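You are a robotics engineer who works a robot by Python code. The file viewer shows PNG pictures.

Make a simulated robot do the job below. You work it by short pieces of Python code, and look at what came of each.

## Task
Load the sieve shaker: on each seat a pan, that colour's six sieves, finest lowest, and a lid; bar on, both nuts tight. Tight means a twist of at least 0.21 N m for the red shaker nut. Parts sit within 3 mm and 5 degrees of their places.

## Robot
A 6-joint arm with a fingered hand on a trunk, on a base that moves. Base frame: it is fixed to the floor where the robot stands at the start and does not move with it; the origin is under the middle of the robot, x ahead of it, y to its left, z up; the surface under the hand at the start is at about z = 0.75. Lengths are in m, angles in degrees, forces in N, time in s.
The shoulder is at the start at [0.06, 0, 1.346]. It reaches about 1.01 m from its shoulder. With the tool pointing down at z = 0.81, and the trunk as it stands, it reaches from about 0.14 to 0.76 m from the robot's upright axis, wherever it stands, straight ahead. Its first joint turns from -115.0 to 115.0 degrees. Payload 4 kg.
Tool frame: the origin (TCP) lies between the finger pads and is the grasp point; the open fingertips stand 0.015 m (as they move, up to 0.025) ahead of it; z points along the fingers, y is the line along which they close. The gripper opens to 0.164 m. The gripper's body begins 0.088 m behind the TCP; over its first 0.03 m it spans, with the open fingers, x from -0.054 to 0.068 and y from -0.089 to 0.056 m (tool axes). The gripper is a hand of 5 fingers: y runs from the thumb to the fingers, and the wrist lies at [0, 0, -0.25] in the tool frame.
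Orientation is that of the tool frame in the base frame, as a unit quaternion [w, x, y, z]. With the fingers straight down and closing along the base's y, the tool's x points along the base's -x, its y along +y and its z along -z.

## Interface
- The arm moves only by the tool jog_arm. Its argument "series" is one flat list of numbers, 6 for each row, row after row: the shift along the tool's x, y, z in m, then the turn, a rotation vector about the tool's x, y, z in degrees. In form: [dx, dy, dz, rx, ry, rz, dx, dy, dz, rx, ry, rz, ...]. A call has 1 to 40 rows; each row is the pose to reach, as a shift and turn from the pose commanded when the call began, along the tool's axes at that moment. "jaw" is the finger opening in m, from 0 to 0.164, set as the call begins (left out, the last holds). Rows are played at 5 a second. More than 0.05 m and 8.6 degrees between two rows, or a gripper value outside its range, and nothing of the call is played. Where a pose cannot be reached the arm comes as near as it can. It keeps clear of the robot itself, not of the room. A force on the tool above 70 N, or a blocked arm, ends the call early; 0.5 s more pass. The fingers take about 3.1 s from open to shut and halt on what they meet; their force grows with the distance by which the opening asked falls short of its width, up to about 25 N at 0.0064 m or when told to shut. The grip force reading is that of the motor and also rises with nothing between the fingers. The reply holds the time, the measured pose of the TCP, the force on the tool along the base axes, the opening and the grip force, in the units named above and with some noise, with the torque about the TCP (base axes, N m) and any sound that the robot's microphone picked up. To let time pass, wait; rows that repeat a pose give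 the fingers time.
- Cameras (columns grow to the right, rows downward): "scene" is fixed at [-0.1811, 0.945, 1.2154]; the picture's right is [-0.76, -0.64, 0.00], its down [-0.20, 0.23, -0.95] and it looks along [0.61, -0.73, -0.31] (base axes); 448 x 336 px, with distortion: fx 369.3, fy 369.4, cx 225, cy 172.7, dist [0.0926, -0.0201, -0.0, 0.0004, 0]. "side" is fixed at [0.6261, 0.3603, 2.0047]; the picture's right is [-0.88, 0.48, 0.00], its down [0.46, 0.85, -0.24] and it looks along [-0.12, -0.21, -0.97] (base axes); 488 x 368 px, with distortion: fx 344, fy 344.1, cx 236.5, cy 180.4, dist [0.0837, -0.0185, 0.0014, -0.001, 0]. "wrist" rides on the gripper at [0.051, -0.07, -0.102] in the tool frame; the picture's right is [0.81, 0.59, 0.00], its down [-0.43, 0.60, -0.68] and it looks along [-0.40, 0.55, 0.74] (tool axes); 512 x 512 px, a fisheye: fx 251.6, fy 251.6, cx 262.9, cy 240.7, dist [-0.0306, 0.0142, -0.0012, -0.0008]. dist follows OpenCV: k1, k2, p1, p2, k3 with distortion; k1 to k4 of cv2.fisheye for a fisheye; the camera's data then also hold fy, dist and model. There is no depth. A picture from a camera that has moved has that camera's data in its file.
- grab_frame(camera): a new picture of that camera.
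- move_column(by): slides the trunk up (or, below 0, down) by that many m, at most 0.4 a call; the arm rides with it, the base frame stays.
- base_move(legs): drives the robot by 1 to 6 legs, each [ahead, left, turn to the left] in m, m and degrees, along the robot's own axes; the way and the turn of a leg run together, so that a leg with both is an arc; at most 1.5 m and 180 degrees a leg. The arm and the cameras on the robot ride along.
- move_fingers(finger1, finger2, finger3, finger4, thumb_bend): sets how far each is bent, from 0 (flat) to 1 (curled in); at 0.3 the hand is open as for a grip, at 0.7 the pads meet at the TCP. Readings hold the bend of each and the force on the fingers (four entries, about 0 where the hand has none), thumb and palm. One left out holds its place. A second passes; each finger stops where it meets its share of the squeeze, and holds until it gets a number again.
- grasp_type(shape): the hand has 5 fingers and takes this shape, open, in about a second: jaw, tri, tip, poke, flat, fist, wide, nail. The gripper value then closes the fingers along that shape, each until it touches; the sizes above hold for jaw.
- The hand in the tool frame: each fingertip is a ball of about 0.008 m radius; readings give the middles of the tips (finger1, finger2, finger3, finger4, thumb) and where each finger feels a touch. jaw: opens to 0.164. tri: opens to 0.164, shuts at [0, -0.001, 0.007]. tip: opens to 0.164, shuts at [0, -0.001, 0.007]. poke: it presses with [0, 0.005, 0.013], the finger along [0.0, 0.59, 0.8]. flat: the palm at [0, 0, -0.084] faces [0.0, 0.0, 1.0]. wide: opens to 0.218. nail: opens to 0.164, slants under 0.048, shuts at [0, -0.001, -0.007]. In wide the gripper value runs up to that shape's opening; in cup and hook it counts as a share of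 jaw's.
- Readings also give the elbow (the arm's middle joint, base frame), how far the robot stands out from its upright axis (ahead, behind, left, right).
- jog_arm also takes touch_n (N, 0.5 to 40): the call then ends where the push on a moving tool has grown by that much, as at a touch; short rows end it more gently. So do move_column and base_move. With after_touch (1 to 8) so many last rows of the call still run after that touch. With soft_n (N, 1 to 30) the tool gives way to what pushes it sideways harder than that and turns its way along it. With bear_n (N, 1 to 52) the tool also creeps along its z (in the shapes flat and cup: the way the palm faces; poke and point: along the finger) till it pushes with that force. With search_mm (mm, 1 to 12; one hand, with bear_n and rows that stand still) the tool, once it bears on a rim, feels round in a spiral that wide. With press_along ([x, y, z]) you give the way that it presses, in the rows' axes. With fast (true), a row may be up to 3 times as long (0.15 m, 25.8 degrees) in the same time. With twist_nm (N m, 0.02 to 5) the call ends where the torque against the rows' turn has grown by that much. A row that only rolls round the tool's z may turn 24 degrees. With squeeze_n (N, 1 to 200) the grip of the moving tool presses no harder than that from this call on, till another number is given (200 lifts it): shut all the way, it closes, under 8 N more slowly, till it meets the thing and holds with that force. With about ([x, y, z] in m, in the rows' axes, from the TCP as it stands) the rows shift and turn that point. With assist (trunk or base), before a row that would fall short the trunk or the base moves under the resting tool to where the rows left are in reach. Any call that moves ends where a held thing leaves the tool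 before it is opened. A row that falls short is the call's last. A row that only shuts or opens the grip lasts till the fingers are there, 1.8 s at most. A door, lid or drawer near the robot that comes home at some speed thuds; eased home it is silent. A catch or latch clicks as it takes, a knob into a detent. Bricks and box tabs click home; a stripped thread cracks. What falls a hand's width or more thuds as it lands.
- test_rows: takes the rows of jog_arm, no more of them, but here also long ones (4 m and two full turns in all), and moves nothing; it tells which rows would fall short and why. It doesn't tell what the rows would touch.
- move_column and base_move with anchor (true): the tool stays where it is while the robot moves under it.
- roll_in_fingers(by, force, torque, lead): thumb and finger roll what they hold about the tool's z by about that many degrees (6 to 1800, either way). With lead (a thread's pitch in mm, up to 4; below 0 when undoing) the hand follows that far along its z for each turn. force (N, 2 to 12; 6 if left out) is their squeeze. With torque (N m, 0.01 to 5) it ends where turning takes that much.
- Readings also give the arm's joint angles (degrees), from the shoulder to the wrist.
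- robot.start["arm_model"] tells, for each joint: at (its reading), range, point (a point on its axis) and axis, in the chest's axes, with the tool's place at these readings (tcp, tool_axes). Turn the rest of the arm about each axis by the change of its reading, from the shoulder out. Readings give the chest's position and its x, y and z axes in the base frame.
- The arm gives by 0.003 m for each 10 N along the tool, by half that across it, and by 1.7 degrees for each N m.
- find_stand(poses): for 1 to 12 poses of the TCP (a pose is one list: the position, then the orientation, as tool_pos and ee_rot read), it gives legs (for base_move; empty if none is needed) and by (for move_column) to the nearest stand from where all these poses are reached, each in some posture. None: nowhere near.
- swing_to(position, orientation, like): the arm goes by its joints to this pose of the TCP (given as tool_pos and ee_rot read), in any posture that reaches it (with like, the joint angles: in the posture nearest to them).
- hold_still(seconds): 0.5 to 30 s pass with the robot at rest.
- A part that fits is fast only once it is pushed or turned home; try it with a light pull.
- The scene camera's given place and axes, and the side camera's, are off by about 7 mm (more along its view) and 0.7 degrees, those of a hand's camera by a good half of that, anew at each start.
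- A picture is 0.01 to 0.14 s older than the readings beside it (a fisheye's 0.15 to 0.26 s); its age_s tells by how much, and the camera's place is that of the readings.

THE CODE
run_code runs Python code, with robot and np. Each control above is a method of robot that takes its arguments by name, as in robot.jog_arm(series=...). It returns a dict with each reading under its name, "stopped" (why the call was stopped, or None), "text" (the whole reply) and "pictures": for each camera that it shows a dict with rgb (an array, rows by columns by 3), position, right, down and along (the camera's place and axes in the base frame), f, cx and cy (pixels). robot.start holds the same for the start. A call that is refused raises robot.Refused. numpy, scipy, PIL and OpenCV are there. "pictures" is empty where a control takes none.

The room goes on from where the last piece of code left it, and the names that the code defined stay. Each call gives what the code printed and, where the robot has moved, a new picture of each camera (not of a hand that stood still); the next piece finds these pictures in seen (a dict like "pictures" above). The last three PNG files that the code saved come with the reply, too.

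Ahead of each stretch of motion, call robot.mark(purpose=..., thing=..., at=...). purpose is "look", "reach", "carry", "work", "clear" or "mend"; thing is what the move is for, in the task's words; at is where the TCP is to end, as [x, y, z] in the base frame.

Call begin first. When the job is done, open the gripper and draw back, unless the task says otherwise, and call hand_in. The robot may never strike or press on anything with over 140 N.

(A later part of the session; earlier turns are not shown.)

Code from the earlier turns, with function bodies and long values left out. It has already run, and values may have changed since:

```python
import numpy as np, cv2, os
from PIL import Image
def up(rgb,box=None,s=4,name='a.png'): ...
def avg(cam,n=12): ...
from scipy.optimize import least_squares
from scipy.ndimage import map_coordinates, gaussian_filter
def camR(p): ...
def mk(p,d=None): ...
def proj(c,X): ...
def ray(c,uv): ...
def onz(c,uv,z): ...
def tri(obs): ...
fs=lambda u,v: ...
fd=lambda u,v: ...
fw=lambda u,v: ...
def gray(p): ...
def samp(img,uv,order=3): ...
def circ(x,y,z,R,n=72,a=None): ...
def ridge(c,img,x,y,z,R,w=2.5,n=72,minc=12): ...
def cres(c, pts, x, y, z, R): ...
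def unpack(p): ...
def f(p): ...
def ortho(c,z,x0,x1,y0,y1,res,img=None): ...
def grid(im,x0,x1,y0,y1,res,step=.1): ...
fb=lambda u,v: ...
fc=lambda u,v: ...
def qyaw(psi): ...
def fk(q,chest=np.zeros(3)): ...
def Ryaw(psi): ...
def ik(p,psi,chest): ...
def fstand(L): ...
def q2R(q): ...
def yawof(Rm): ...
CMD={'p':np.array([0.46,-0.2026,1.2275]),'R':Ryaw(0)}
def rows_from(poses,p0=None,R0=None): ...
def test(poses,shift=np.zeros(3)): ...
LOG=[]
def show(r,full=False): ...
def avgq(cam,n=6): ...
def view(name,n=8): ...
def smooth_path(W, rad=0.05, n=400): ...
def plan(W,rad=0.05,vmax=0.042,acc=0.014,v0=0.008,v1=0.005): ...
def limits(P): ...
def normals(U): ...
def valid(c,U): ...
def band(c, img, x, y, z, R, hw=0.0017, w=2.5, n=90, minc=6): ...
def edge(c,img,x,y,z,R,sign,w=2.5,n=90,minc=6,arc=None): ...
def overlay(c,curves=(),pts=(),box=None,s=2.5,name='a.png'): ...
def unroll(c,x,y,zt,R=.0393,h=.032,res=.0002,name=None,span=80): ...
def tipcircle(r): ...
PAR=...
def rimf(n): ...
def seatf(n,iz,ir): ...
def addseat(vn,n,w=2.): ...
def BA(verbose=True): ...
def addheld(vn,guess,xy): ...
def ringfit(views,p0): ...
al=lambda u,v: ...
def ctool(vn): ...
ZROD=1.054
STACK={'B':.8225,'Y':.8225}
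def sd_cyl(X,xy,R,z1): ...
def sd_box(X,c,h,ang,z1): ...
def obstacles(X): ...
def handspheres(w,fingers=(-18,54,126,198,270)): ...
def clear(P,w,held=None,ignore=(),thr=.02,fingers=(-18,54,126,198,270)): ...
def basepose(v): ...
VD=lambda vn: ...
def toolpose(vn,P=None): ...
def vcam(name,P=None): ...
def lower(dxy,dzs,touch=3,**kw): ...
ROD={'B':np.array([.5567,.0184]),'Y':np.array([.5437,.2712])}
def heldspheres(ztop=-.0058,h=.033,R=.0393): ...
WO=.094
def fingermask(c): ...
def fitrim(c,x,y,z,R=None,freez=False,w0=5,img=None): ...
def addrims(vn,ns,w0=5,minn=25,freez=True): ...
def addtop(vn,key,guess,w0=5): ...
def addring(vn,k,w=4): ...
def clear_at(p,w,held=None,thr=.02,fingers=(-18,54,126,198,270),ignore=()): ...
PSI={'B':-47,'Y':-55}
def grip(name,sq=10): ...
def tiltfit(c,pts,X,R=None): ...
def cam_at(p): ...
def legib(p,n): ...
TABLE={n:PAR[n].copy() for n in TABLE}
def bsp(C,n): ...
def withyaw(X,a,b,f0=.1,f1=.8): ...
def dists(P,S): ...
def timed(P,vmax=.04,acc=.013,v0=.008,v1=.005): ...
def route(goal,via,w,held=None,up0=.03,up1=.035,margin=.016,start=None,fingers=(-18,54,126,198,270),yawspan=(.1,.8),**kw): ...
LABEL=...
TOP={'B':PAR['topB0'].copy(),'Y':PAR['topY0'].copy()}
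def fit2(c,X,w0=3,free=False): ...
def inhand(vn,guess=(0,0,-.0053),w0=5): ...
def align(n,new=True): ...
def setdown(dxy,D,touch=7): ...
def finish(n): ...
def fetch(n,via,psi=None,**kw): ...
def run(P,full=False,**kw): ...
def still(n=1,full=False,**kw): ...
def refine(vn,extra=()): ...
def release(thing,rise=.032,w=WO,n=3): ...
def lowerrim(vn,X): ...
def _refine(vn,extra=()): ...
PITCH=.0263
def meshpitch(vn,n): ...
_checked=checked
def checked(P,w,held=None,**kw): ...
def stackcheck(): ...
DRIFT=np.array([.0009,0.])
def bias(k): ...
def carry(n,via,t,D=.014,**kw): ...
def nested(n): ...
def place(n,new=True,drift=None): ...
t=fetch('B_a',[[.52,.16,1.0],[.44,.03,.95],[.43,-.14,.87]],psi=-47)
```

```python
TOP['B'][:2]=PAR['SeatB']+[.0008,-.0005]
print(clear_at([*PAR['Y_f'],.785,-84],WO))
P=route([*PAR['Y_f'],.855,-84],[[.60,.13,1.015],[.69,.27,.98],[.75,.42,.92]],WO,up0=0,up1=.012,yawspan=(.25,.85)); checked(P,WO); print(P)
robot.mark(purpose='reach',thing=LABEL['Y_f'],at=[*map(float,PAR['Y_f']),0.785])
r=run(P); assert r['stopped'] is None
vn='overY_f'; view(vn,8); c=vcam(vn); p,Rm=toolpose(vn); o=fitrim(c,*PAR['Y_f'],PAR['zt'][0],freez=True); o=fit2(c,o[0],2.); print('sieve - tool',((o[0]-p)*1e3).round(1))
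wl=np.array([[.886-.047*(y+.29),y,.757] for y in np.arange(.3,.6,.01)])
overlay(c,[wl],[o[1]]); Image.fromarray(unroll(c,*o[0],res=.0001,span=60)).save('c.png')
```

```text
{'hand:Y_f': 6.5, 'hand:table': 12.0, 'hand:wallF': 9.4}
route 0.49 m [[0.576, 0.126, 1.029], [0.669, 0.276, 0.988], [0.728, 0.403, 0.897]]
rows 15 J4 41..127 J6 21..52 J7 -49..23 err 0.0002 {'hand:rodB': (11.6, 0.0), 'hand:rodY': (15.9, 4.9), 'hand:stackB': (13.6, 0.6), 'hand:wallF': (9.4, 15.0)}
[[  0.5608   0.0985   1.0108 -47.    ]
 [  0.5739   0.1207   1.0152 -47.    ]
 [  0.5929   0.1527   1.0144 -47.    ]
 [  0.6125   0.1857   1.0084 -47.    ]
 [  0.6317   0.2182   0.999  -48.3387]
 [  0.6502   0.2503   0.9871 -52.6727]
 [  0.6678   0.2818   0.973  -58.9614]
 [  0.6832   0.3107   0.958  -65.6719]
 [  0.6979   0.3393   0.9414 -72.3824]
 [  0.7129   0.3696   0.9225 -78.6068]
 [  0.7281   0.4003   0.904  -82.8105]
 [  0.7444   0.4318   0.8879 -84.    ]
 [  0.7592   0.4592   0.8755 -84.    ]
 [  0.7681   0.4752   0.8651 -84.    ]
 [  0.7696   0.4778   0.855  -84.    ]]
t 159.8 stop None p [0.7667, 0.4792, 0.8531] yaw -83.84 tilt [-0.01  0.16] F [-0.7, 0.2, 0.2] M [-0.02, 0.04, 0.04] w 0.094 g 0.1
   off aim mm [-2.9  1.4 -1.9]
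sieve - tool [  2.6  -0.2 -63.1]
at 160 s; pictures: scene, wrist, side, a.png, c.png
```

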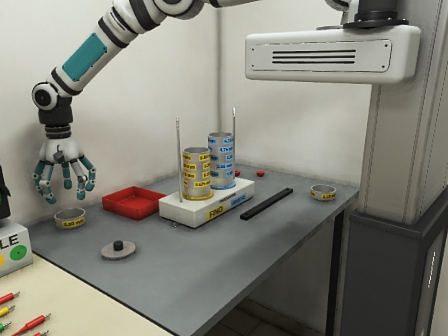

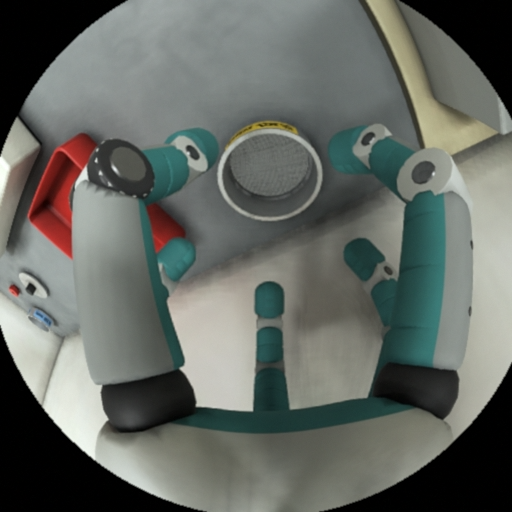

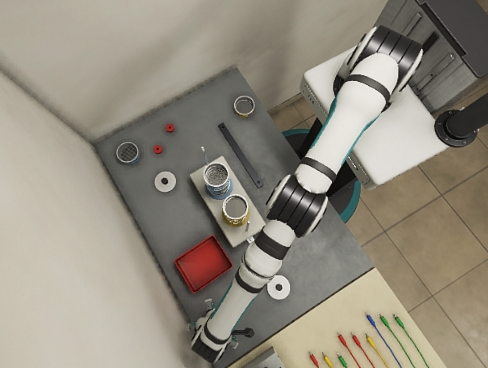

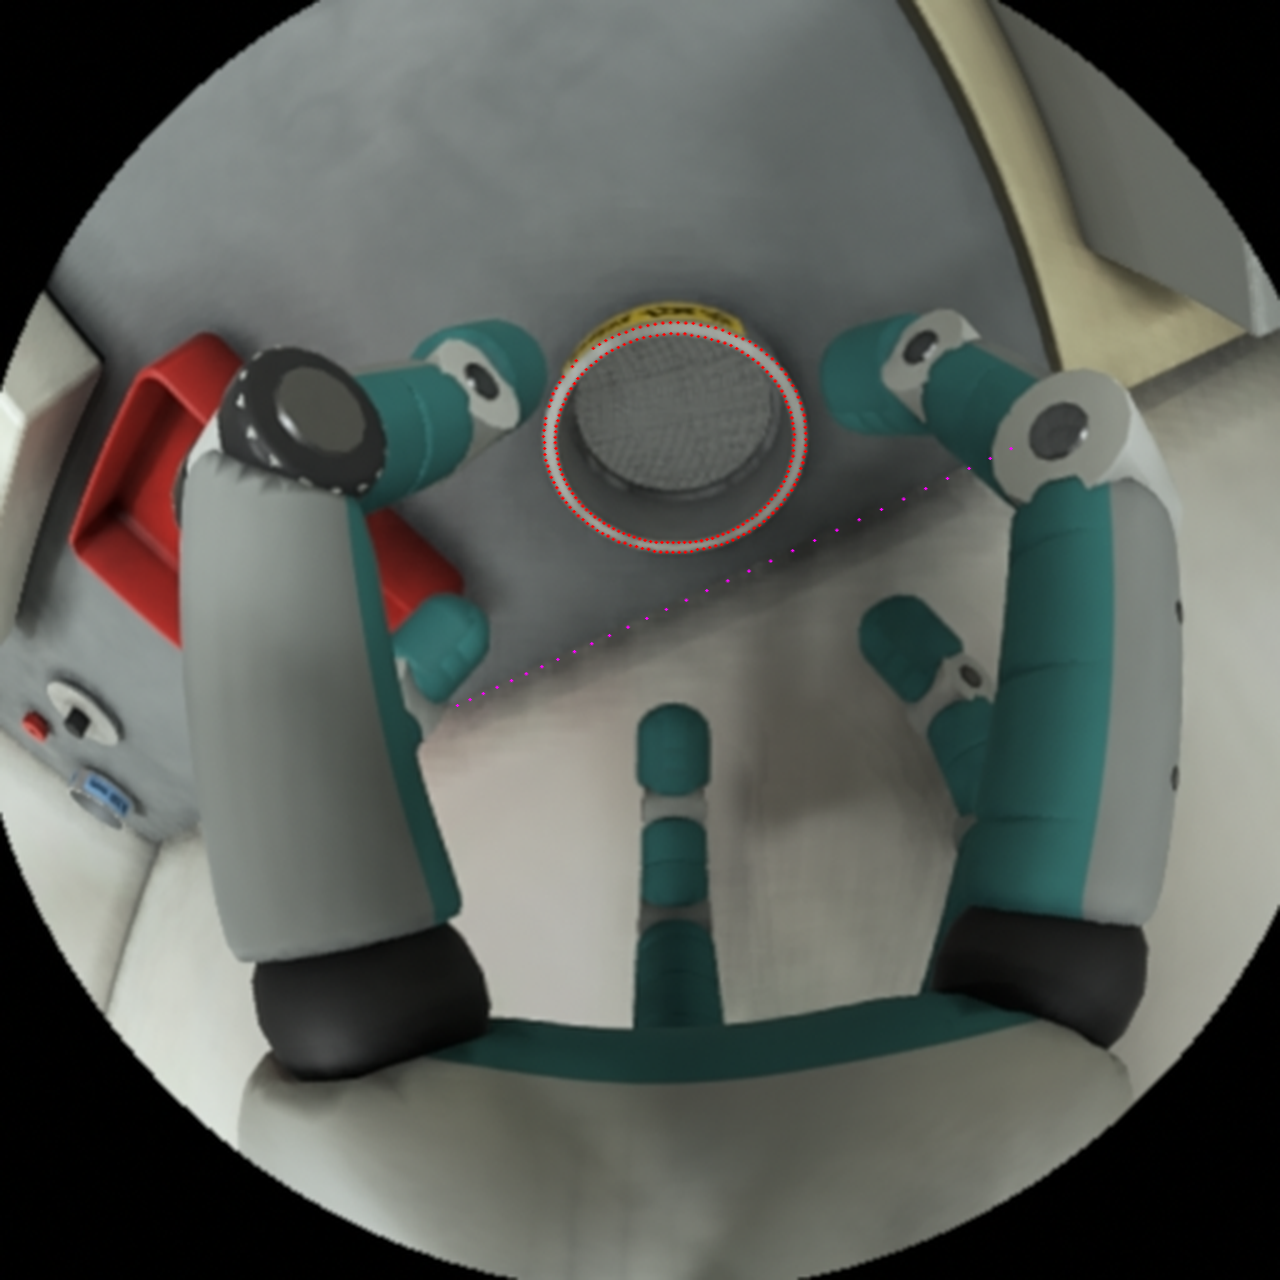

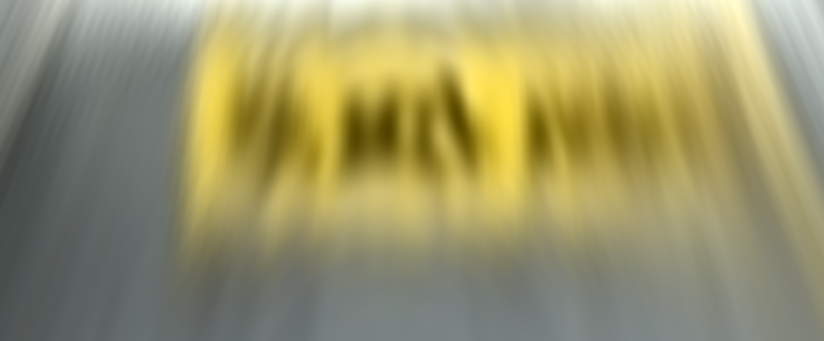

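```python
r=show(robot.move_column(by=-0.0686),True); CHEST=np.array([.102,.1395,1.346-.0686]); CMD['p']=np.array(r['tool_pos'])
assert r['stopped'] is None
o,t=grip('Y_f'); TABLE.pop('Y_f'); refine('gripY_f')
Image.fromarray(unroll(vcam('gripY_f'),*o[0],res=.0001,span=45)).save('c.png')
cc=stackcheck()
```

```text
t 161.2 stop None p [0.7666, 0.4788, 0.7845] yaw -83.84 tilt [-0.01  0.16] F [-1.8, 0.1, -0.1] M [0.02, 0.0, 0.03] w 0.094 g 0.0
clock: 161.2
tool_pos: [0.7666, 0.4788, 0.7845]
ee_rot: [-0.001, 0.668, 0.744, -0.001]
contact_force: [-1.8, 0.1, -0.1]
moment: [0.02, 0.0, 0.03]
width: 0.094
finger_force: 0.0
shape: jaw
bend: [0.47, 0.47, 0.47, 0.47, 0.47]
finger forces: [0.1, 0.1, 0.1, 0.0, 0.1, 0.0]
fingertips: [[0.0515, -0.0167, 0.006], [0.0322, 0.044, 0.0074], [-0.0323, 0.0442, 0.0074], [-0.0523, -0.017, 0.0059], [0.0003, -0.055, 0.0062]]
joint angles: [-29.1, 86.4, 0.0, 42.8, 0.2, 50.8, 22.9]
elbow: [0.4681, 0.314, 1.2616]
trunk travel left (down, up): [-0.805, 0.185]
robot x, y, heading: [0.1011, 0.1382, 0.0]
stands out: [0.745, 0.342, 0.421, 0.308]
chest position: [0.1022, 0.1415, 1.2773]
chest axes: [[1.0, 0.0, -0.0021], [0.0, 1.0, -0.0022], [0.0021, 0.0022, 1.0]]
t 163.3 stop None p [0.7662, 0.4787, 0.7857] yaw -83.84 tilt [0.08 0.09] F [-0.5, -0.1, -0.8] M [0.0, 0.01, -0.01] w 0.0724 g 10.3
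   tips [-0.   0.4 43.6] [8.6, 8.3, 8.5, 8.6, 8.8, 0.1]
   in hand mm [ 0.6 -0.1 -6.2] 177 0.1 tilt [0.03 0.08]
   view gripY_f [] [] [0. 0. 0.] [0. 0. 0.]
side B vs seat mm [ 0.1 -0.8] 72 0.1 wrist said [ 0.8 -0.5]
side Y vs seat mm [-0.2  0.3] 72 0.1 wrist said [0.2 0.6]
scene B vs seat mm [-5.  6.] 21 0.15 wrist said [ 0.8 -0.5]
scene Y vs seat mm [-3.3  4. ] 31 0.12 wrist said [0.2 0.6]
at 163 s; pictures: scene, wrist, side, c.png
```

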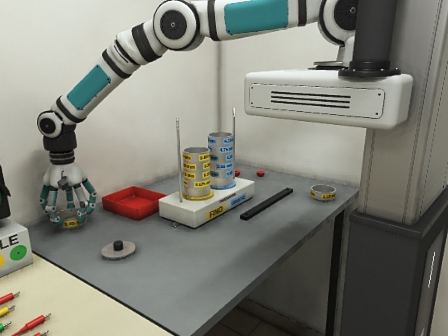

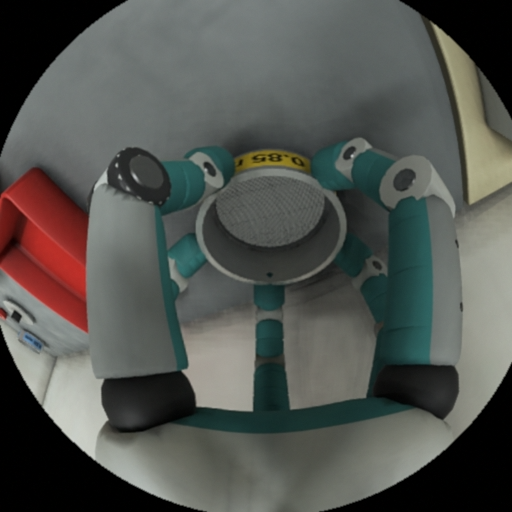

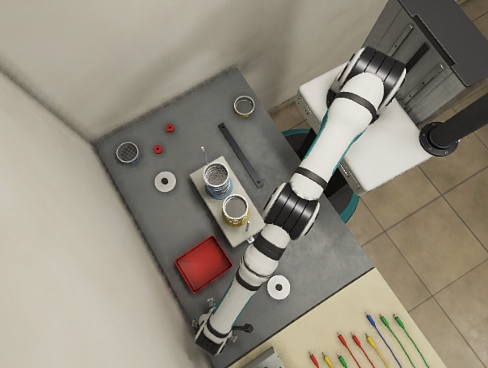

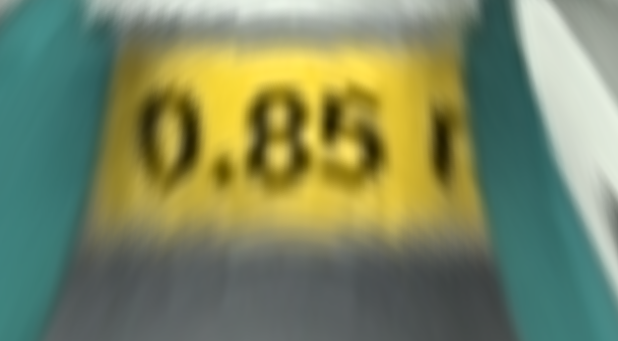

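```python
DRIFT=np.array([.0003,0.]); TOP['Y'][:2]=PAR['SeatY']+[.0001,.0005]
carry('Y_f',[[.72,.40,.90],[.68,.23,1.0],[.60,.17,1.04]],t,yawspan=(.15,.6))
place('Y_f')
```

```text
route 0.50 m [[0.712, 0.39, 0.893], [0.665, 0.242, 0.992], [0.602, 0.19, 1.017]]
rows 16 J4 45..130 J6 26..51 J7 -27..23 err 0.0002 {'hand:rodY': (10.3, 16.0), 'hand:table': (12.4, 0.0), 'hand:wallF': (14.9, 0.0), 'held:stackY': (7.1, 16.0), 'held:table': (1.6, 0.0)}
t 167.6 stop None p [0.5483, 0.1994, 0.9896] yaw -55.18 tilt [-0.1   0.31] F [0.8, 0.0, -0.5] M [0.01, 0.02, -0.01] w 0.0724 g 9.9
   off aim mm [ 0.7 -1.   0.7]
   view hovY_f ['B_b', 'topB'] [('B', 30), ('Y', 38)] [ 0.6 -0.9  0.7] [0.04 0.01 0.02]
   in hand mm [ 0.5 -0.1 -6.3] 168 0.19 tilt [-0.07  0.26]
   lower rim vs known [0.2 0. ] 34 24 0.12
   shift by rim [-0.2  2.5] by landmarks [-0.5  2.5] D 15.6
t 169.8 stop stopped in row 9: the force on the tool changed by as much as was asked; the commanded pose now lies on the row's line, as far along as the tool got p [0.5486, 0.2017, 0.9726] yaw -55.18 tilt [-0.1   0.31] F [0.0, 0.7, 2.0] M [-0.04, -0.04, -0.02] w 0.0725 g 9.8
   off aim mm [0.7 1.2 4.8]
   went [ -0.    3.2 -17.8]
   expected 15.6 went 17.8 CHECK
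   view setY_f ['topB'] [('B', 28), ('Y', 38)] [ 0.9 -0.2  2. ] [-0.02  0.01 -0.  ]
   in hand mm [ 0.6 -0.1 -6.3] 162 0.19 tilt [-0.02  0.4 ]
   vs nested mm [ 1.   1.1 -0.3] vs seat [1.1 1.6]
OFF AXIS
at 170 s; pictures: scene, wrist, side, a.png
```

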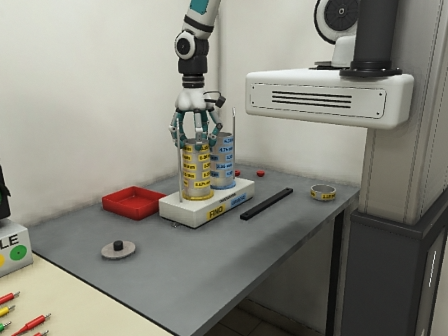

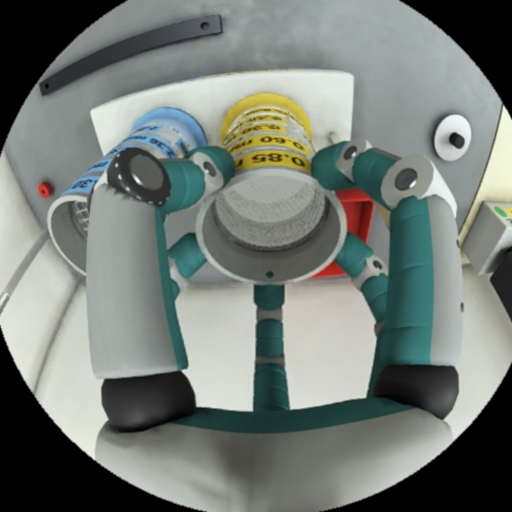

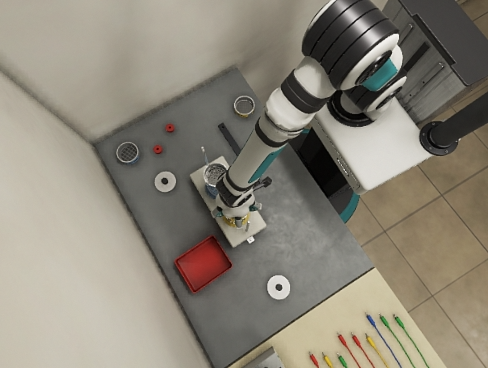

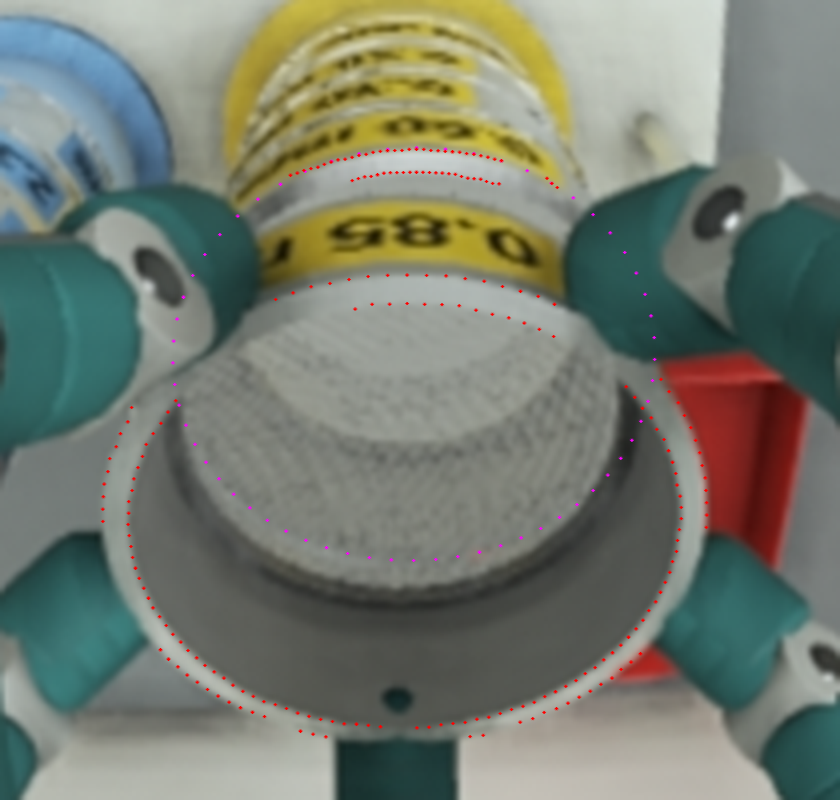

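```python
def nudge(dxy):
    x,y,z=CMD['p']; psi=yawof(CMD['R']); return run(np.array([[x+dxy[0]*f,y+dxy[1]*f,z+.0003,psi] for f in(.5,1)]))
nudge([-.0007,-.0011])
finish('Y_f'); print('   top vs seat',((TOP['Y'][:2]-PAR['SeatY'])*1e3).round(1))
for ps in(-15,-30,-47,-60,-84): print(ps,clear_at([*PAR['B_b'],.785,ps],WO))
```

```text
t 170.4 stop None p [0.5479, 0.2005, 0.9745] yaw -55.18 tilt [-0.15  0.21] F [0.3, 0.0, -0.3] M [0.0, 0.0, -0.02] w 0.0724 g 10.4
   off aim mm [-0.6 -0.4 -0.3]
t 173.1 stop None p [0.5481, 0.2001, 1.0051] yaw -55.18 tilt [-0.15  0.21] F [-0.4, 0.3, 0.5] M [0.03, 0.01, -0.01] w 0.0935 g 0.1
   off aim mm [-0.2 -0.6 -1.6]
   view relY_f [] [('B', 29), ('Y', 38)] [ 0.3  0.1 -0.3] [ 0.01 -0.02 -0.01]
   top [0.5476 0.201  0.9816] step mm [-0.2 -0.3 26.8] tilt [-0.    0.17] 226 0.1
   top vs seat [-0.1  0.2]
-15 {'hand:B_b': 6.5, 'hand:table': 12.0}
-30 {'hand:B_b': 6.5, 'hand:table': 12.0, 'hand:wallF': 17.9}
-47 {'hand:B_b': 6.5, 'hand:table': 12.0, 'hand:wallF': 13.3}
-60 {'hand:B_b': 6.5, 'hand:table': 12.0, 'hand:wallF': 13.9}
-84 {'hand:B_b': 6.5, 'hand:table': 12.0}
at 173 s; pictures: scene, wrist, side, b.png
```

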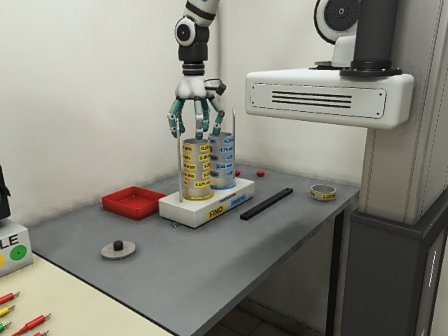

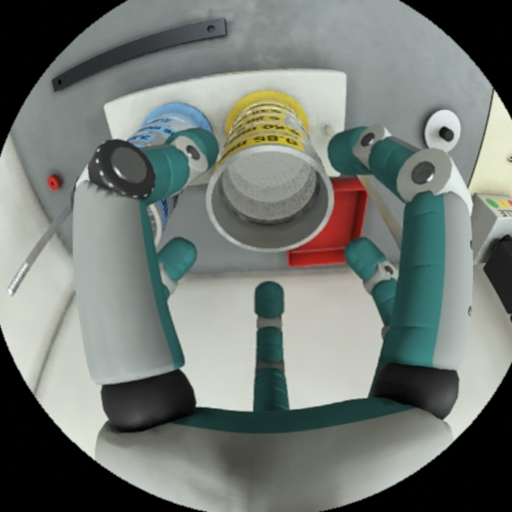

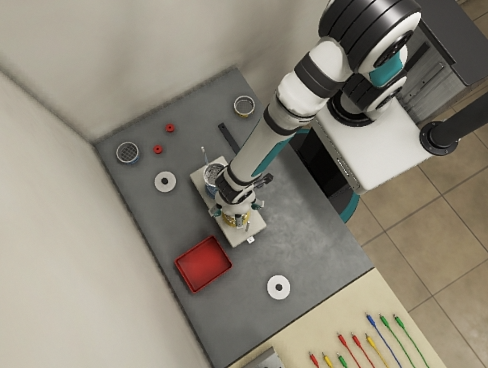

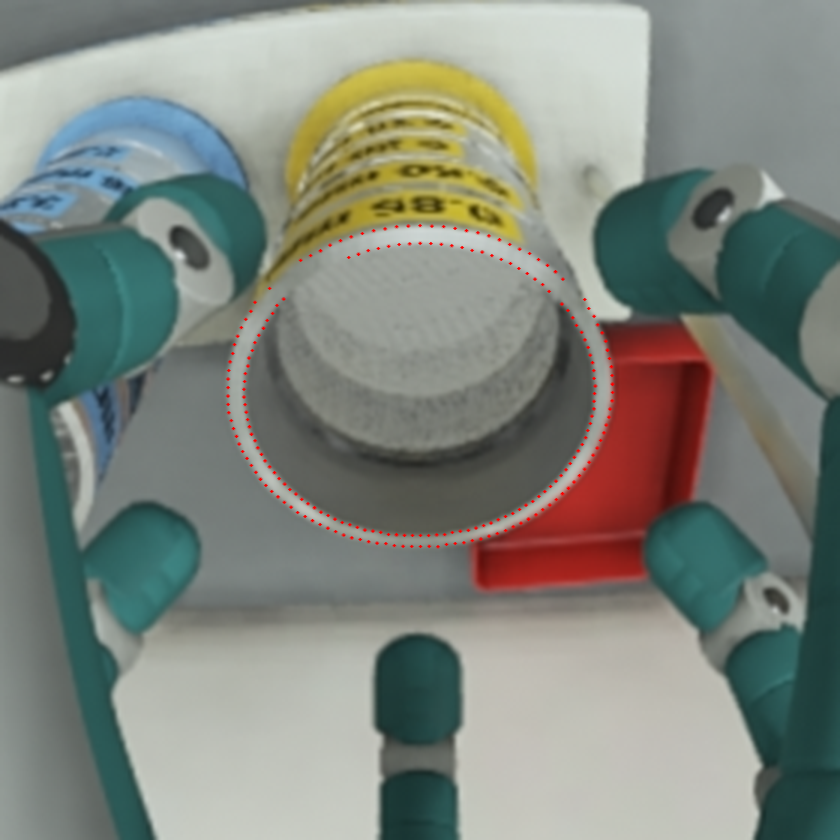

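```python
def armclear(P):
    m=9
    for p in P:
        q,e,el=ik(p[:3],p[3],CHEST); w=p[:3]+[0,0,.25]; X=np.array([w+(el-w)*f for f in np.linspace(0,1,15)])
        for k in ROD: m=min(m,(sd_cyl(X,ROD[k],.005,ZROD)-.06).min())
    return m
def checked(P,w,held=None,**kw):
    _checked(P,w,held,**kw); a=armclear(P); print('forearm %.3f'%a); assert a>.015
    tx=robot.test_rows(series=rows_from([(p[:3],float(p[3])) for p in P]))['text']; assert tx.startswith('every row is in reach'),tx
    return P
TOP['Y'][2]=.9812; STACK['Y']=.9812; TOP['B'][:2]=PAR['SeatB']+[.0005,-.0006]; TOP['B'][2]=.9809
t=fetch('B_b',[[.60,.15,1.02],[.70,.03,.98],[.76,-.14,.88]],psi=-40)
carry('B_b',[[.75,-.13,.9],[.69,.05,1.02],[.60,.11,1.06]],t)
def place(n,new=True,drift=None):
    k=n[0]; drift=DRIFT if drift is None else np.array(drift)
    d1,d2,D=align(n,new); assert abs(d1-d2).max()<.0025 and abs(d1).max()<.005
    d=np.array([.5*d1[0]+.5*d2[0],.2*d1[1]+.8*d2[1]])
    ok=setdown(d+bias(k)-drift,D)
    if LOG[-1]['stopped'] and nested(n):
        if np.linalg.norm(nested.off)>.0018: nudge(-nested.off*.65)
        finish(n); print('   top vs seat',((TOP[k][:2]-PAR['Seat'+k])*1e3).round(1)); return True
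    print('NOT NESTED'); return False
place('B_b',drift=[.0008,0])
```

```text
route 0.56 m [[0.583, 0.16, 1.035], [0.733, -0.014, 0.986], [0.707, -0.072, 0.905]]
rows 17 J4 32..129 J6 30..56 J7 -78..-28 err 0.0001 {'hand:rodY': (11.5, 0.0), 'hand:stackB': (15.5, 5.3), 'hand:stackY': (13.5, 0.6), 'hand:B_b': (5.6, 15.9), 'hand:table': (12.0, 17.0), 'hand:wallF': (14.5, 17.0)}
forearm 0.087
t 177.5 stop None p [0.7858, -0.1953, 0.7849] yaw -40.24 tilt [-0.11  0.04] F [-0.6, 0.4, 0.3] M [0.0, -0.02, 0.02] w 0.0936 g 0.0
   off aim mm [-0.4 -1.3 -0.1]
t 178.7 stop None p [0.7858, -0.1951, 0.7845] yaw -40.24 tilt [-0.11  0.04] F [0.5, -0.4, 0.4] M [0.05, 0.01, -0.01] w 0.0718 g 10.0
   tips [-0.1  0.1 43.3] [8.8, 8.6, 9.3, 8.7, 8.8, 0.0]
   in hand mm [ 0.8  0.4 -5.9] 125 0.1 tilt [ 0.02 -0.14]
   view gripB_b [] [] [0. 0. 0.] [0. 0. 0.]
route 0.53 m [[0.744, -0.118, 0.893], [0.676, 0.041, 1.01], [0.602, 0.103, 1.041]]
rows 17 J4 36..130 J6 30..55 J7 -78..-49 err 0.0001 {'hand:rodB': (10.5, 17.0), 'hand:table': (11.1, 0.0), 'held:stackB': (7.5, 17.0), 'held:table': (-0.1, 0.0)}
forearm 0.099
t 183.1 stop None p [0.5518, 0.0894, 1.0158] yaw -47.13 tilt [-0.13  0.56] F [-1.2, 0.0, 0.1] M [-0.02, 0.03, -0.04] w 0.0717 g 9.7
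   off aim mm [-1.2  1.2  0.5]
   view hovB_b [] [('B', 36), ('Y', 26)] [1.6 1.1 0.3] [ 0.04 -0.04 -0.01]
   in hand mm [ 0.6  0.3 -6. ] 170 0.19 tilt [-0.11  0.52]
   lower rim vs known [-0.1 -0. ] 36 30 0.15
   shift by rim [ 0.5 -2.6] by landmarks [ 0.6 -2.6] D 14.6
t 185.6 stop stopped in row 10: the force on the tool changed by as much as was asked; the commanded pose now lies on the row's line, as far along as the tool got p [0.5533, 0.0877, 0.9998] yaw -47.03 tilt [-0.16  0.2 ] F [0.5, -0.2, 1.0] M [0.0, -0.07, 0.01] w 0.0717 g 10.0
   off aim mm [ 0.7 -0.6  5.6]
   went [ -0.1  -2.6 -15.9]
   expected 14.6 went 15.9 OK
   view setB_b ['topY'] [('B', 29), ('Y', 28)] [ 0.  -0.6  1.8] [-0.11 -0.04  0.07]
   in hand mm [ 0.4  0.1 -6.2] 173 0.18 tilt [-0.08  0.34]
   vs nested mm [-1.6 -0.6  0.2] vs seat [-1.1 -1.2]
t 188.5 stop None p [0.552, 0.0863, 1.0317] yaw -47.13 tilt [-0.03  0.51] F [0.2, 0.3, 0.2] M [-0.01, -0.01, 0.01] w 0.0939 g 0.0
   off aim mm [-0.3 -1.1 -1.4]
   view relB_b [] [('B', 30), ('Y', 28)] [ 0.5 -0.1 -0. ] [-0.01 -0.03  0.02]
   top [0.5525 0.0876 1.0059] step mm [-1.2 -0.8 25. ] tilt [0.01 0.37] 235 0.1
   top vs seat [-0.7 -1.4]
at 188 s; pictures: scene, wrist, side, c.png, a.png, b.png
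```

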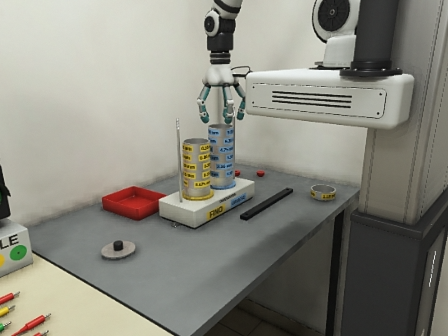

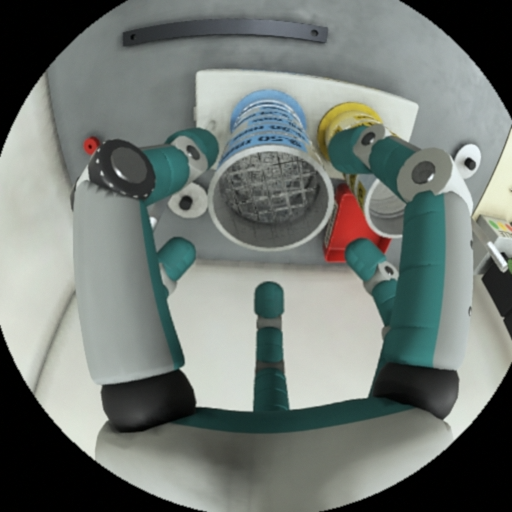

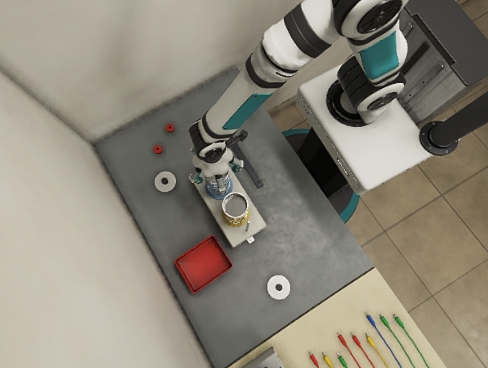

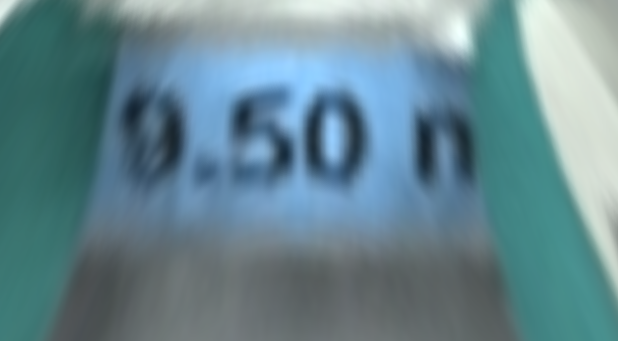

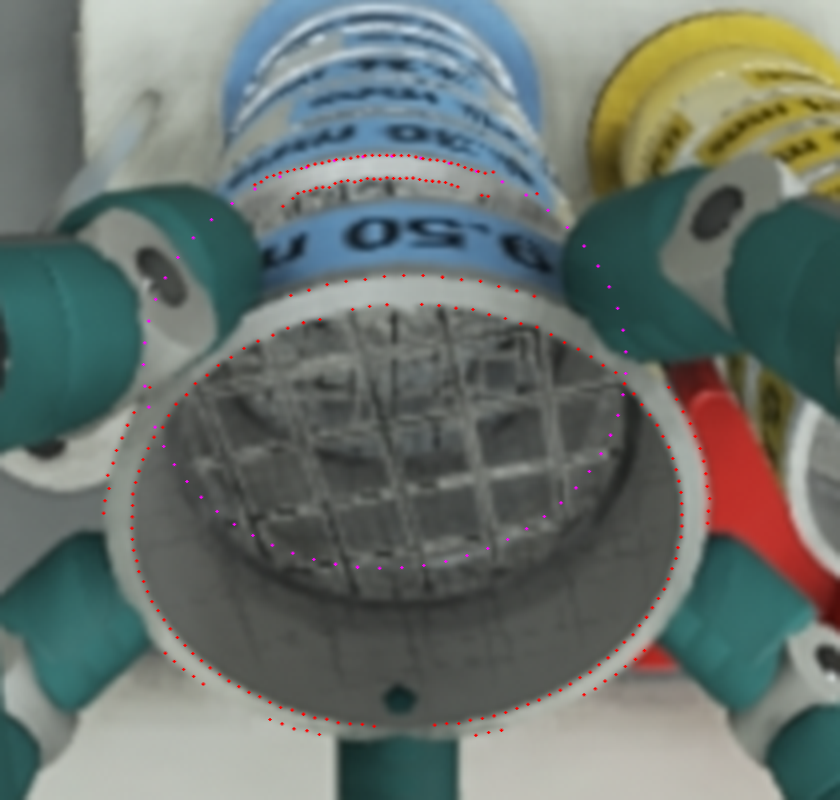

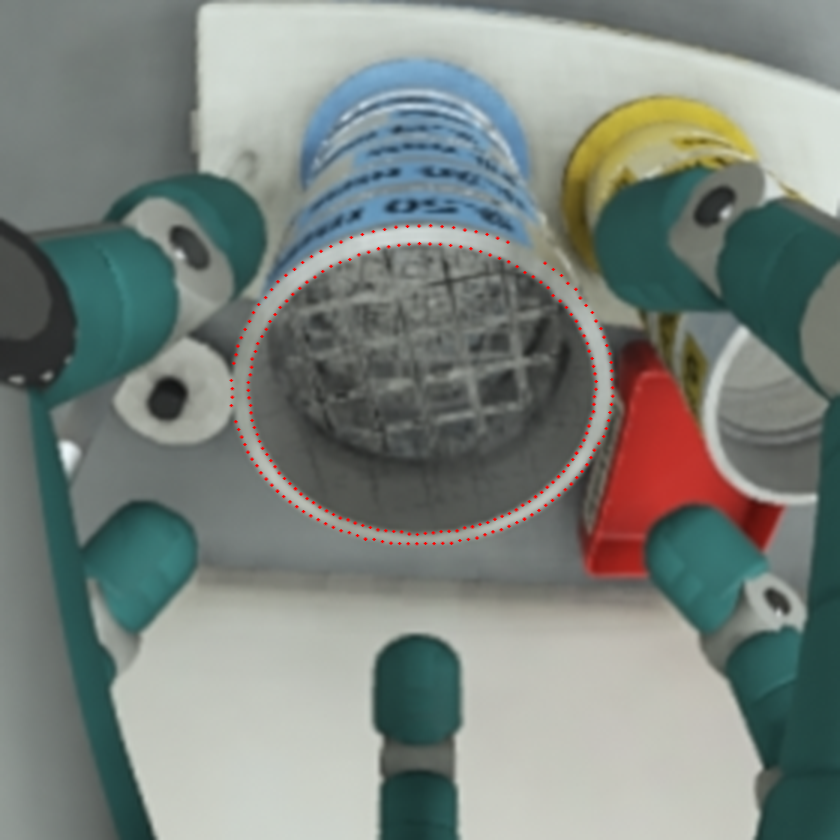

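```python
TOP['B'][2]=1.0068; STACK['B']=1.0068
t=fetch('Y_a',[[.50,.10,1.045],[.44,-.02,.99],[.35,-.13,.88]],psi=-62)
cc=stackcheck()
Image.fromarray(np.vstack([unroll(vcam('gripB_a'),*PAR['Y_a'],PAR['zt'][0],res=.00015),unroll(vcam('gripY_a'),*PAR['Y_a'],PAR['zt'][0],res=.00015)])).save('c.png')
```

```text
route 0.50 m [[0.514, 0.153, 1.057], [0.426, -0.077, 1.025], [0.372, -0.063, 0.923]]
rows 16 J4 127..143 J6 -3..33 J7 -90..-48 err 0.0003 {'hand:rodB': (9.6, 0.6), 'hand:stackB': (14.1, 0.8), 'hand:Y_a': (6.0, 14.9), 'hand:table': (12.0, 16.0)}
forearm 0.177
t 192.9 stop None p [0.3153, -0.1542, 0.784] yaw -61.69 tilt [-0.04  0.16] F [0.4, 0.0, -0.6] M [0.01, -0.03, 0.0] w 0.0939 g 0.0
   off aim mm [-0.9 -1.6 -1. ]
t 194.4 stop None p [0.3152, -0.1541, 0.784] yaw -61.69 tilt [-0.04  0.16] F [0.6, -0.6, -0.3] M [-0.01, -0.02, -0.04] w 0.0718 g 10.6
   tips [-0.4  0.8 43.9] [8.5, 8.9, 9.5, 9.1, 9.1, 0.0]
   in hand mm [ 0.4  0.5 -6.2] 167 0.15 tilt [-0.14  0.35]
   view gripY_a [] [('B', 17), ('Y', 21)] [ 0.  -0.1 -0.6] [-0.04  0.03 -0.01]
side B vs seat mm [-1.5 -1.4] 72 0.1 wrist said [-0.7 -1.4]
side Y vs seat mm [-0.4 -0.3] 72 0.1 wrist said [-0.1  0.2]
scene B vs seat mm [-8.3  7.4] 26 0.09 wrist said [-0.7 -1.4]
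scene Y vs seat mm [-3.7  4.1] 32 0.1 wrist said [-0.1  0.2]
at 194 s; pictures: scene, wrist, side, c.png
```

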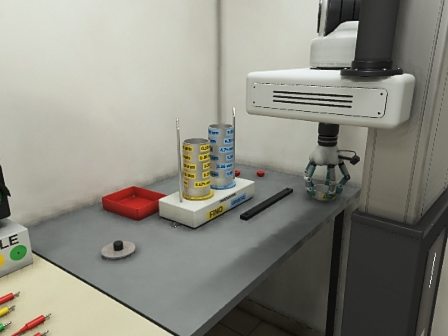

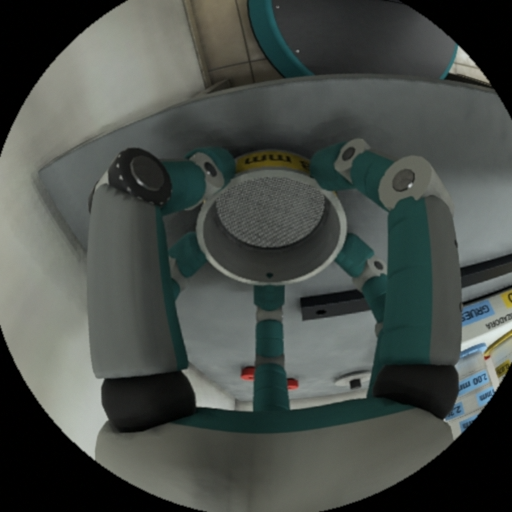

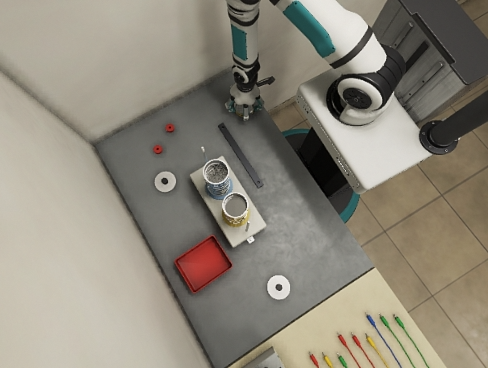

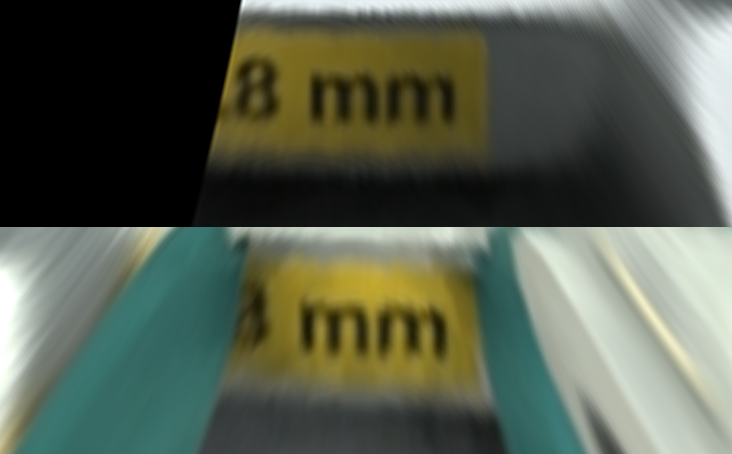

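```python
DRIFT=np.array([.0006,0.]); TOP['Y'][:2]=PAR['SeatY']+[-.0001,0]; TOP['B'][:2]=PAR['SeatB']+[-.001,-.0014]
carry('Y_a',[[.37,-.11,.89],[.45,.03,1.03],[.52,.17,1.07]],t)
place('Y_a')
```

```text
route 0.58 m [[0.432, 0.007, 0.866], [0.455, 0.048, 1.036], [0.469, 0.081, 1.054]]
rows 18 J4 128..145 J6 -2..34 J7 -90..-26 err 0.0003 {'hand:rodY': (10.2, 18.0), 'hand:table': (10.8, 0.0), 'held:stackB': (14.3, 11.7), 'held:stackY': (7.3, 18.0), 'held:table': (-0.0, 0.0)}
forearm 0.101
t 199.2 stop None p [0.547, 0.2006, 1.0157] yaw -54.77 tilt [0.11 0.2 ] F [-0.7, -0.1, -0.6] M [-0.03, -0.02, 0.0] w 0.0717 g 10.4
   off aim mm [0.4 0.3 0.4]
   view hovY_a ['topB'] [('B', 32), ('Y', 38)] [0.3 1.3 1. ] [ 0.04 -0.   -0.  ]
   in hand mm [ 0.1  0.6 -6.2] 155 0.1 tilt [0.08 0.19]
   lower rim vs known [-0.1 -0.4] 38 24 0.12
   shift by rim [-0.3 -2.9] by landmarks [-0.2 -2.5] D 15.3
t 201.6 stop stopped in row 9: the force on the tool changed by as much as was asked; the commanded pose now lies on the row's line, as far along as the tool got p [0.5459, 0.1992, 0.9999] yaw -54.77 tilt [0.11 0.2 ] F [0.8, 0.7, 0.0] M [-0.03, -0.05, 0.01] w 0.0721 g 10.1
   off aim mm [-0.7 -1.1  5.6]
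   went [ -1.5  -3.7 -16.7]
   expected 15.3 went 16.7 OK
   view setY_a ['topB'] [('B', 31), ('Y', 38)] [ 0.5 -0.5  0.7] [-0.01 -0.05 -0.01]
   in hand mm [ 0.1  0.8 -6.4] 163 0.11 tilt [-0.08  0.31]
   vs nested mm [-0.1 -0.7 -0.4] vs seat [-0.2 -0.7]
t 204.5 stop None p [0.5476, 0.1978, 1.0314] yaw -54.77 tilt [0.11 0.2 ] F [0.2, 0.2, -0.4] M [0.0, 0.0, -0.02] w 0.0932 g 0.1
   off aim mm [ 0.7 -1.8 -1.3]
   view relY_a [] [('B', 28), ('Y', 38)] [0.  0.8 0.1] [ 0.03 -0.    0.  ]
   top [0.5476 0.1994 1.0063] step mm [-0.  -1.4 25.1] tilt [-0.11  0.18] 228 0.1
   top vs seat [-0.1 -1.4]
at 204 s; pictures: scene, wrist, side, a.png, b.png
```

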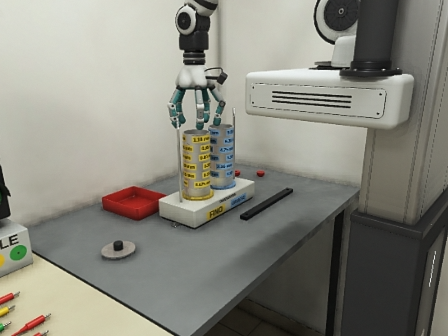

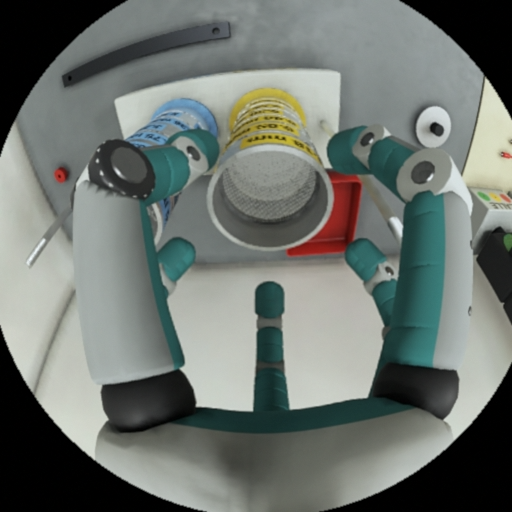

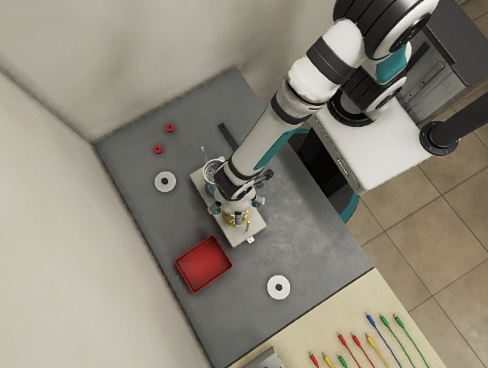

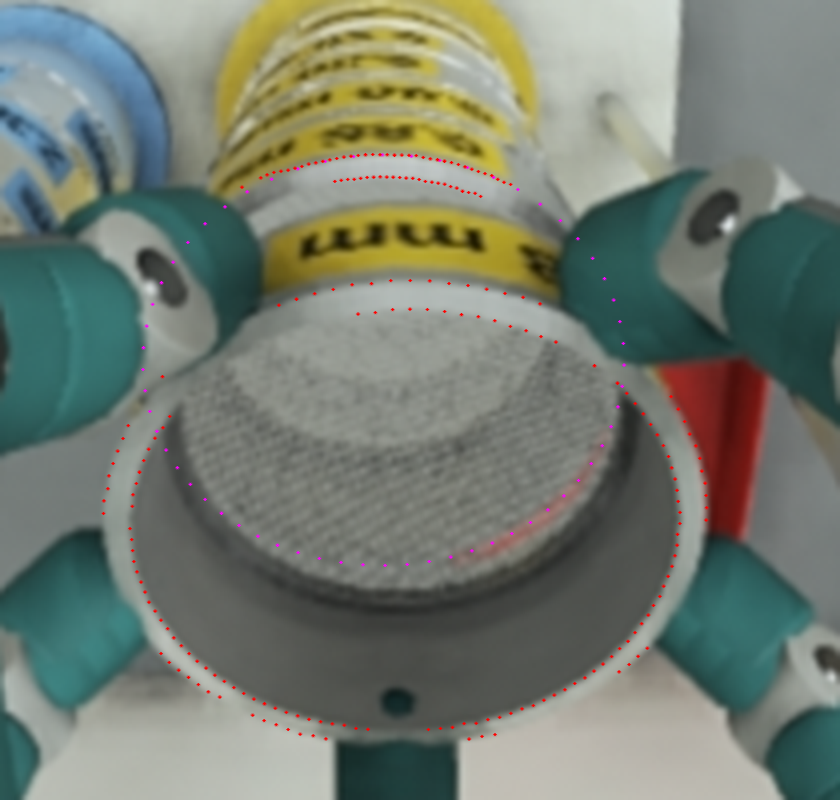

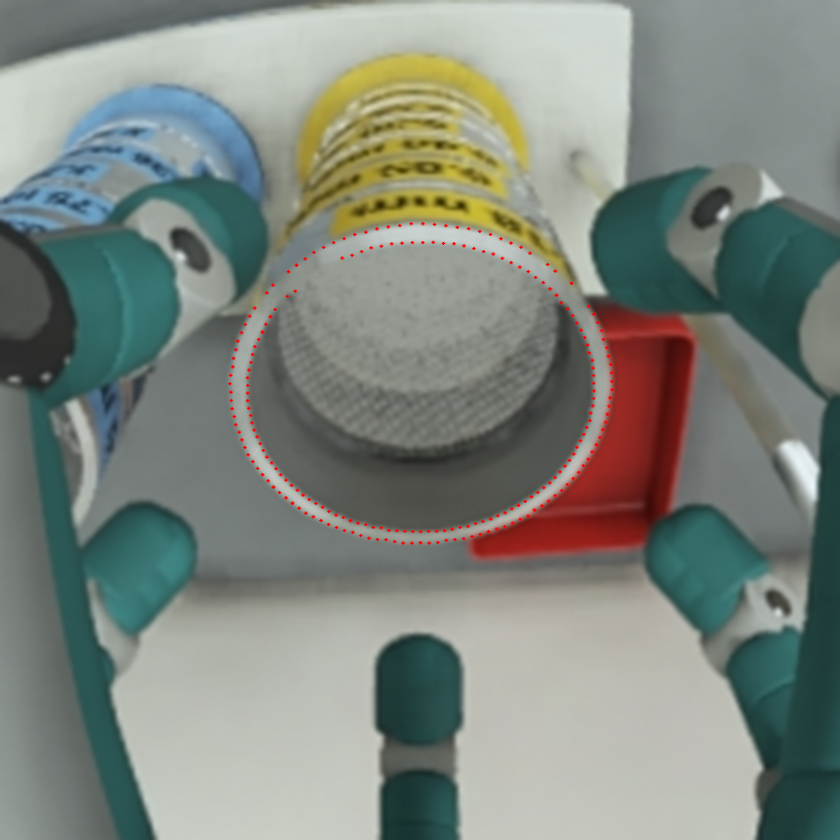

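```python
TOP['Y'][:2]=PAR['SeatY']+[-.0002,-.001]; TOP['Y'][2]=1.0068; STACK['Y']=1.0068
def crop(vn,X,half=45,s=5,curves=()):
    c=vcam(vn) if isinstance(vn,str) else vn; u=proj(c,X)[0]; box=(int(u[0]-half),int(u[1]-half),int(u[0]-half)+2*half,int(u[1]-half)+2*half)
    overlay(c,curves,box=box,s=s,name='/tmp/t.png'); im=np.array(Image.open('/tmp/t.png')); 
    if isinstance(vn,str): cv2.putText(im,'%s %d,%d'%(vn,box[0],box[1]),(3,14),0,.5,(255,255,0),1)
    return im
def fitdisc(views,p0,sign=-1,w0=4,ch=None,minc=12,farhalf=True):
    p=np.array(p0,float)
    for w in(w0,2,1.3):
        E=[]
        for vn in views:
            c=vcam(vn)
            if c['model']=='fisheye': c['mask']=fingermask(c)
            img=gaussian_filter(gray(c) if ch is None else ch(c['f32']),.5); a0=np.arctan2(p[1]-c['C'][1],p[0]-c['C'][0])
            e=edge(c,img,*p,sign,w=w,n=100,minc=minc,arc=(a0,1.7) if farhalf else None)
            if len(e)>8: E.append((c,e))
        s=least_squares(lambda q:np.concatenate([cres(c,e,*q) for c,e in E]),p,loss='cauchy',f_scale=.5,x_scale=1e-3); p=s.x
    print(p,[len(e) for c,e in E],np.median(abs(s.fun)).round(2)); return p
LL=fitdisc(['side','passYc','hoverPanL','gripPanL','gripY_e','relPanY','relY_e','relY_c','relY_a','hovY_c'],[.538,.485,.764,.039])
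LR=fitdisc(['side','start','afterbase','hoverPanR','gripPanR','relB_f','relB_c','relB_a','relB_b'],[.715,-.033,.764,.039])
cv=lambda L:[circ(*L,40),circ(L[0],L[1],L[2],.0095,16),circ(L[0],L[1],.781,.0095,16)]
Image.fromarray(np.vstack([np.hstack([crop(vn,LL[:3],curves=cv(LL)) for vn in['passYc','gripY_e','relY_c']]),np.hstack([crop('gripPanL',LL[:3],curves=cv(LL)),crop('scene',LL[:3],half=25,s=9,curves=cv(LL)),crop('relB_c',LR[:3],curves=cv(LR))])])).save('a.png')
```

```text
[0.5367 0.487  0.7665 0.0391] [55, 23, 14, 33, 25, 52, 43, 55, 54] 0.11
[ 0.716  -0.0342  0.7665  0.039 ] [54, 54, 54, 34, 35, 14, 46, 44, 43] 0.1
at 204 s; pictures: t.png, a.png
```

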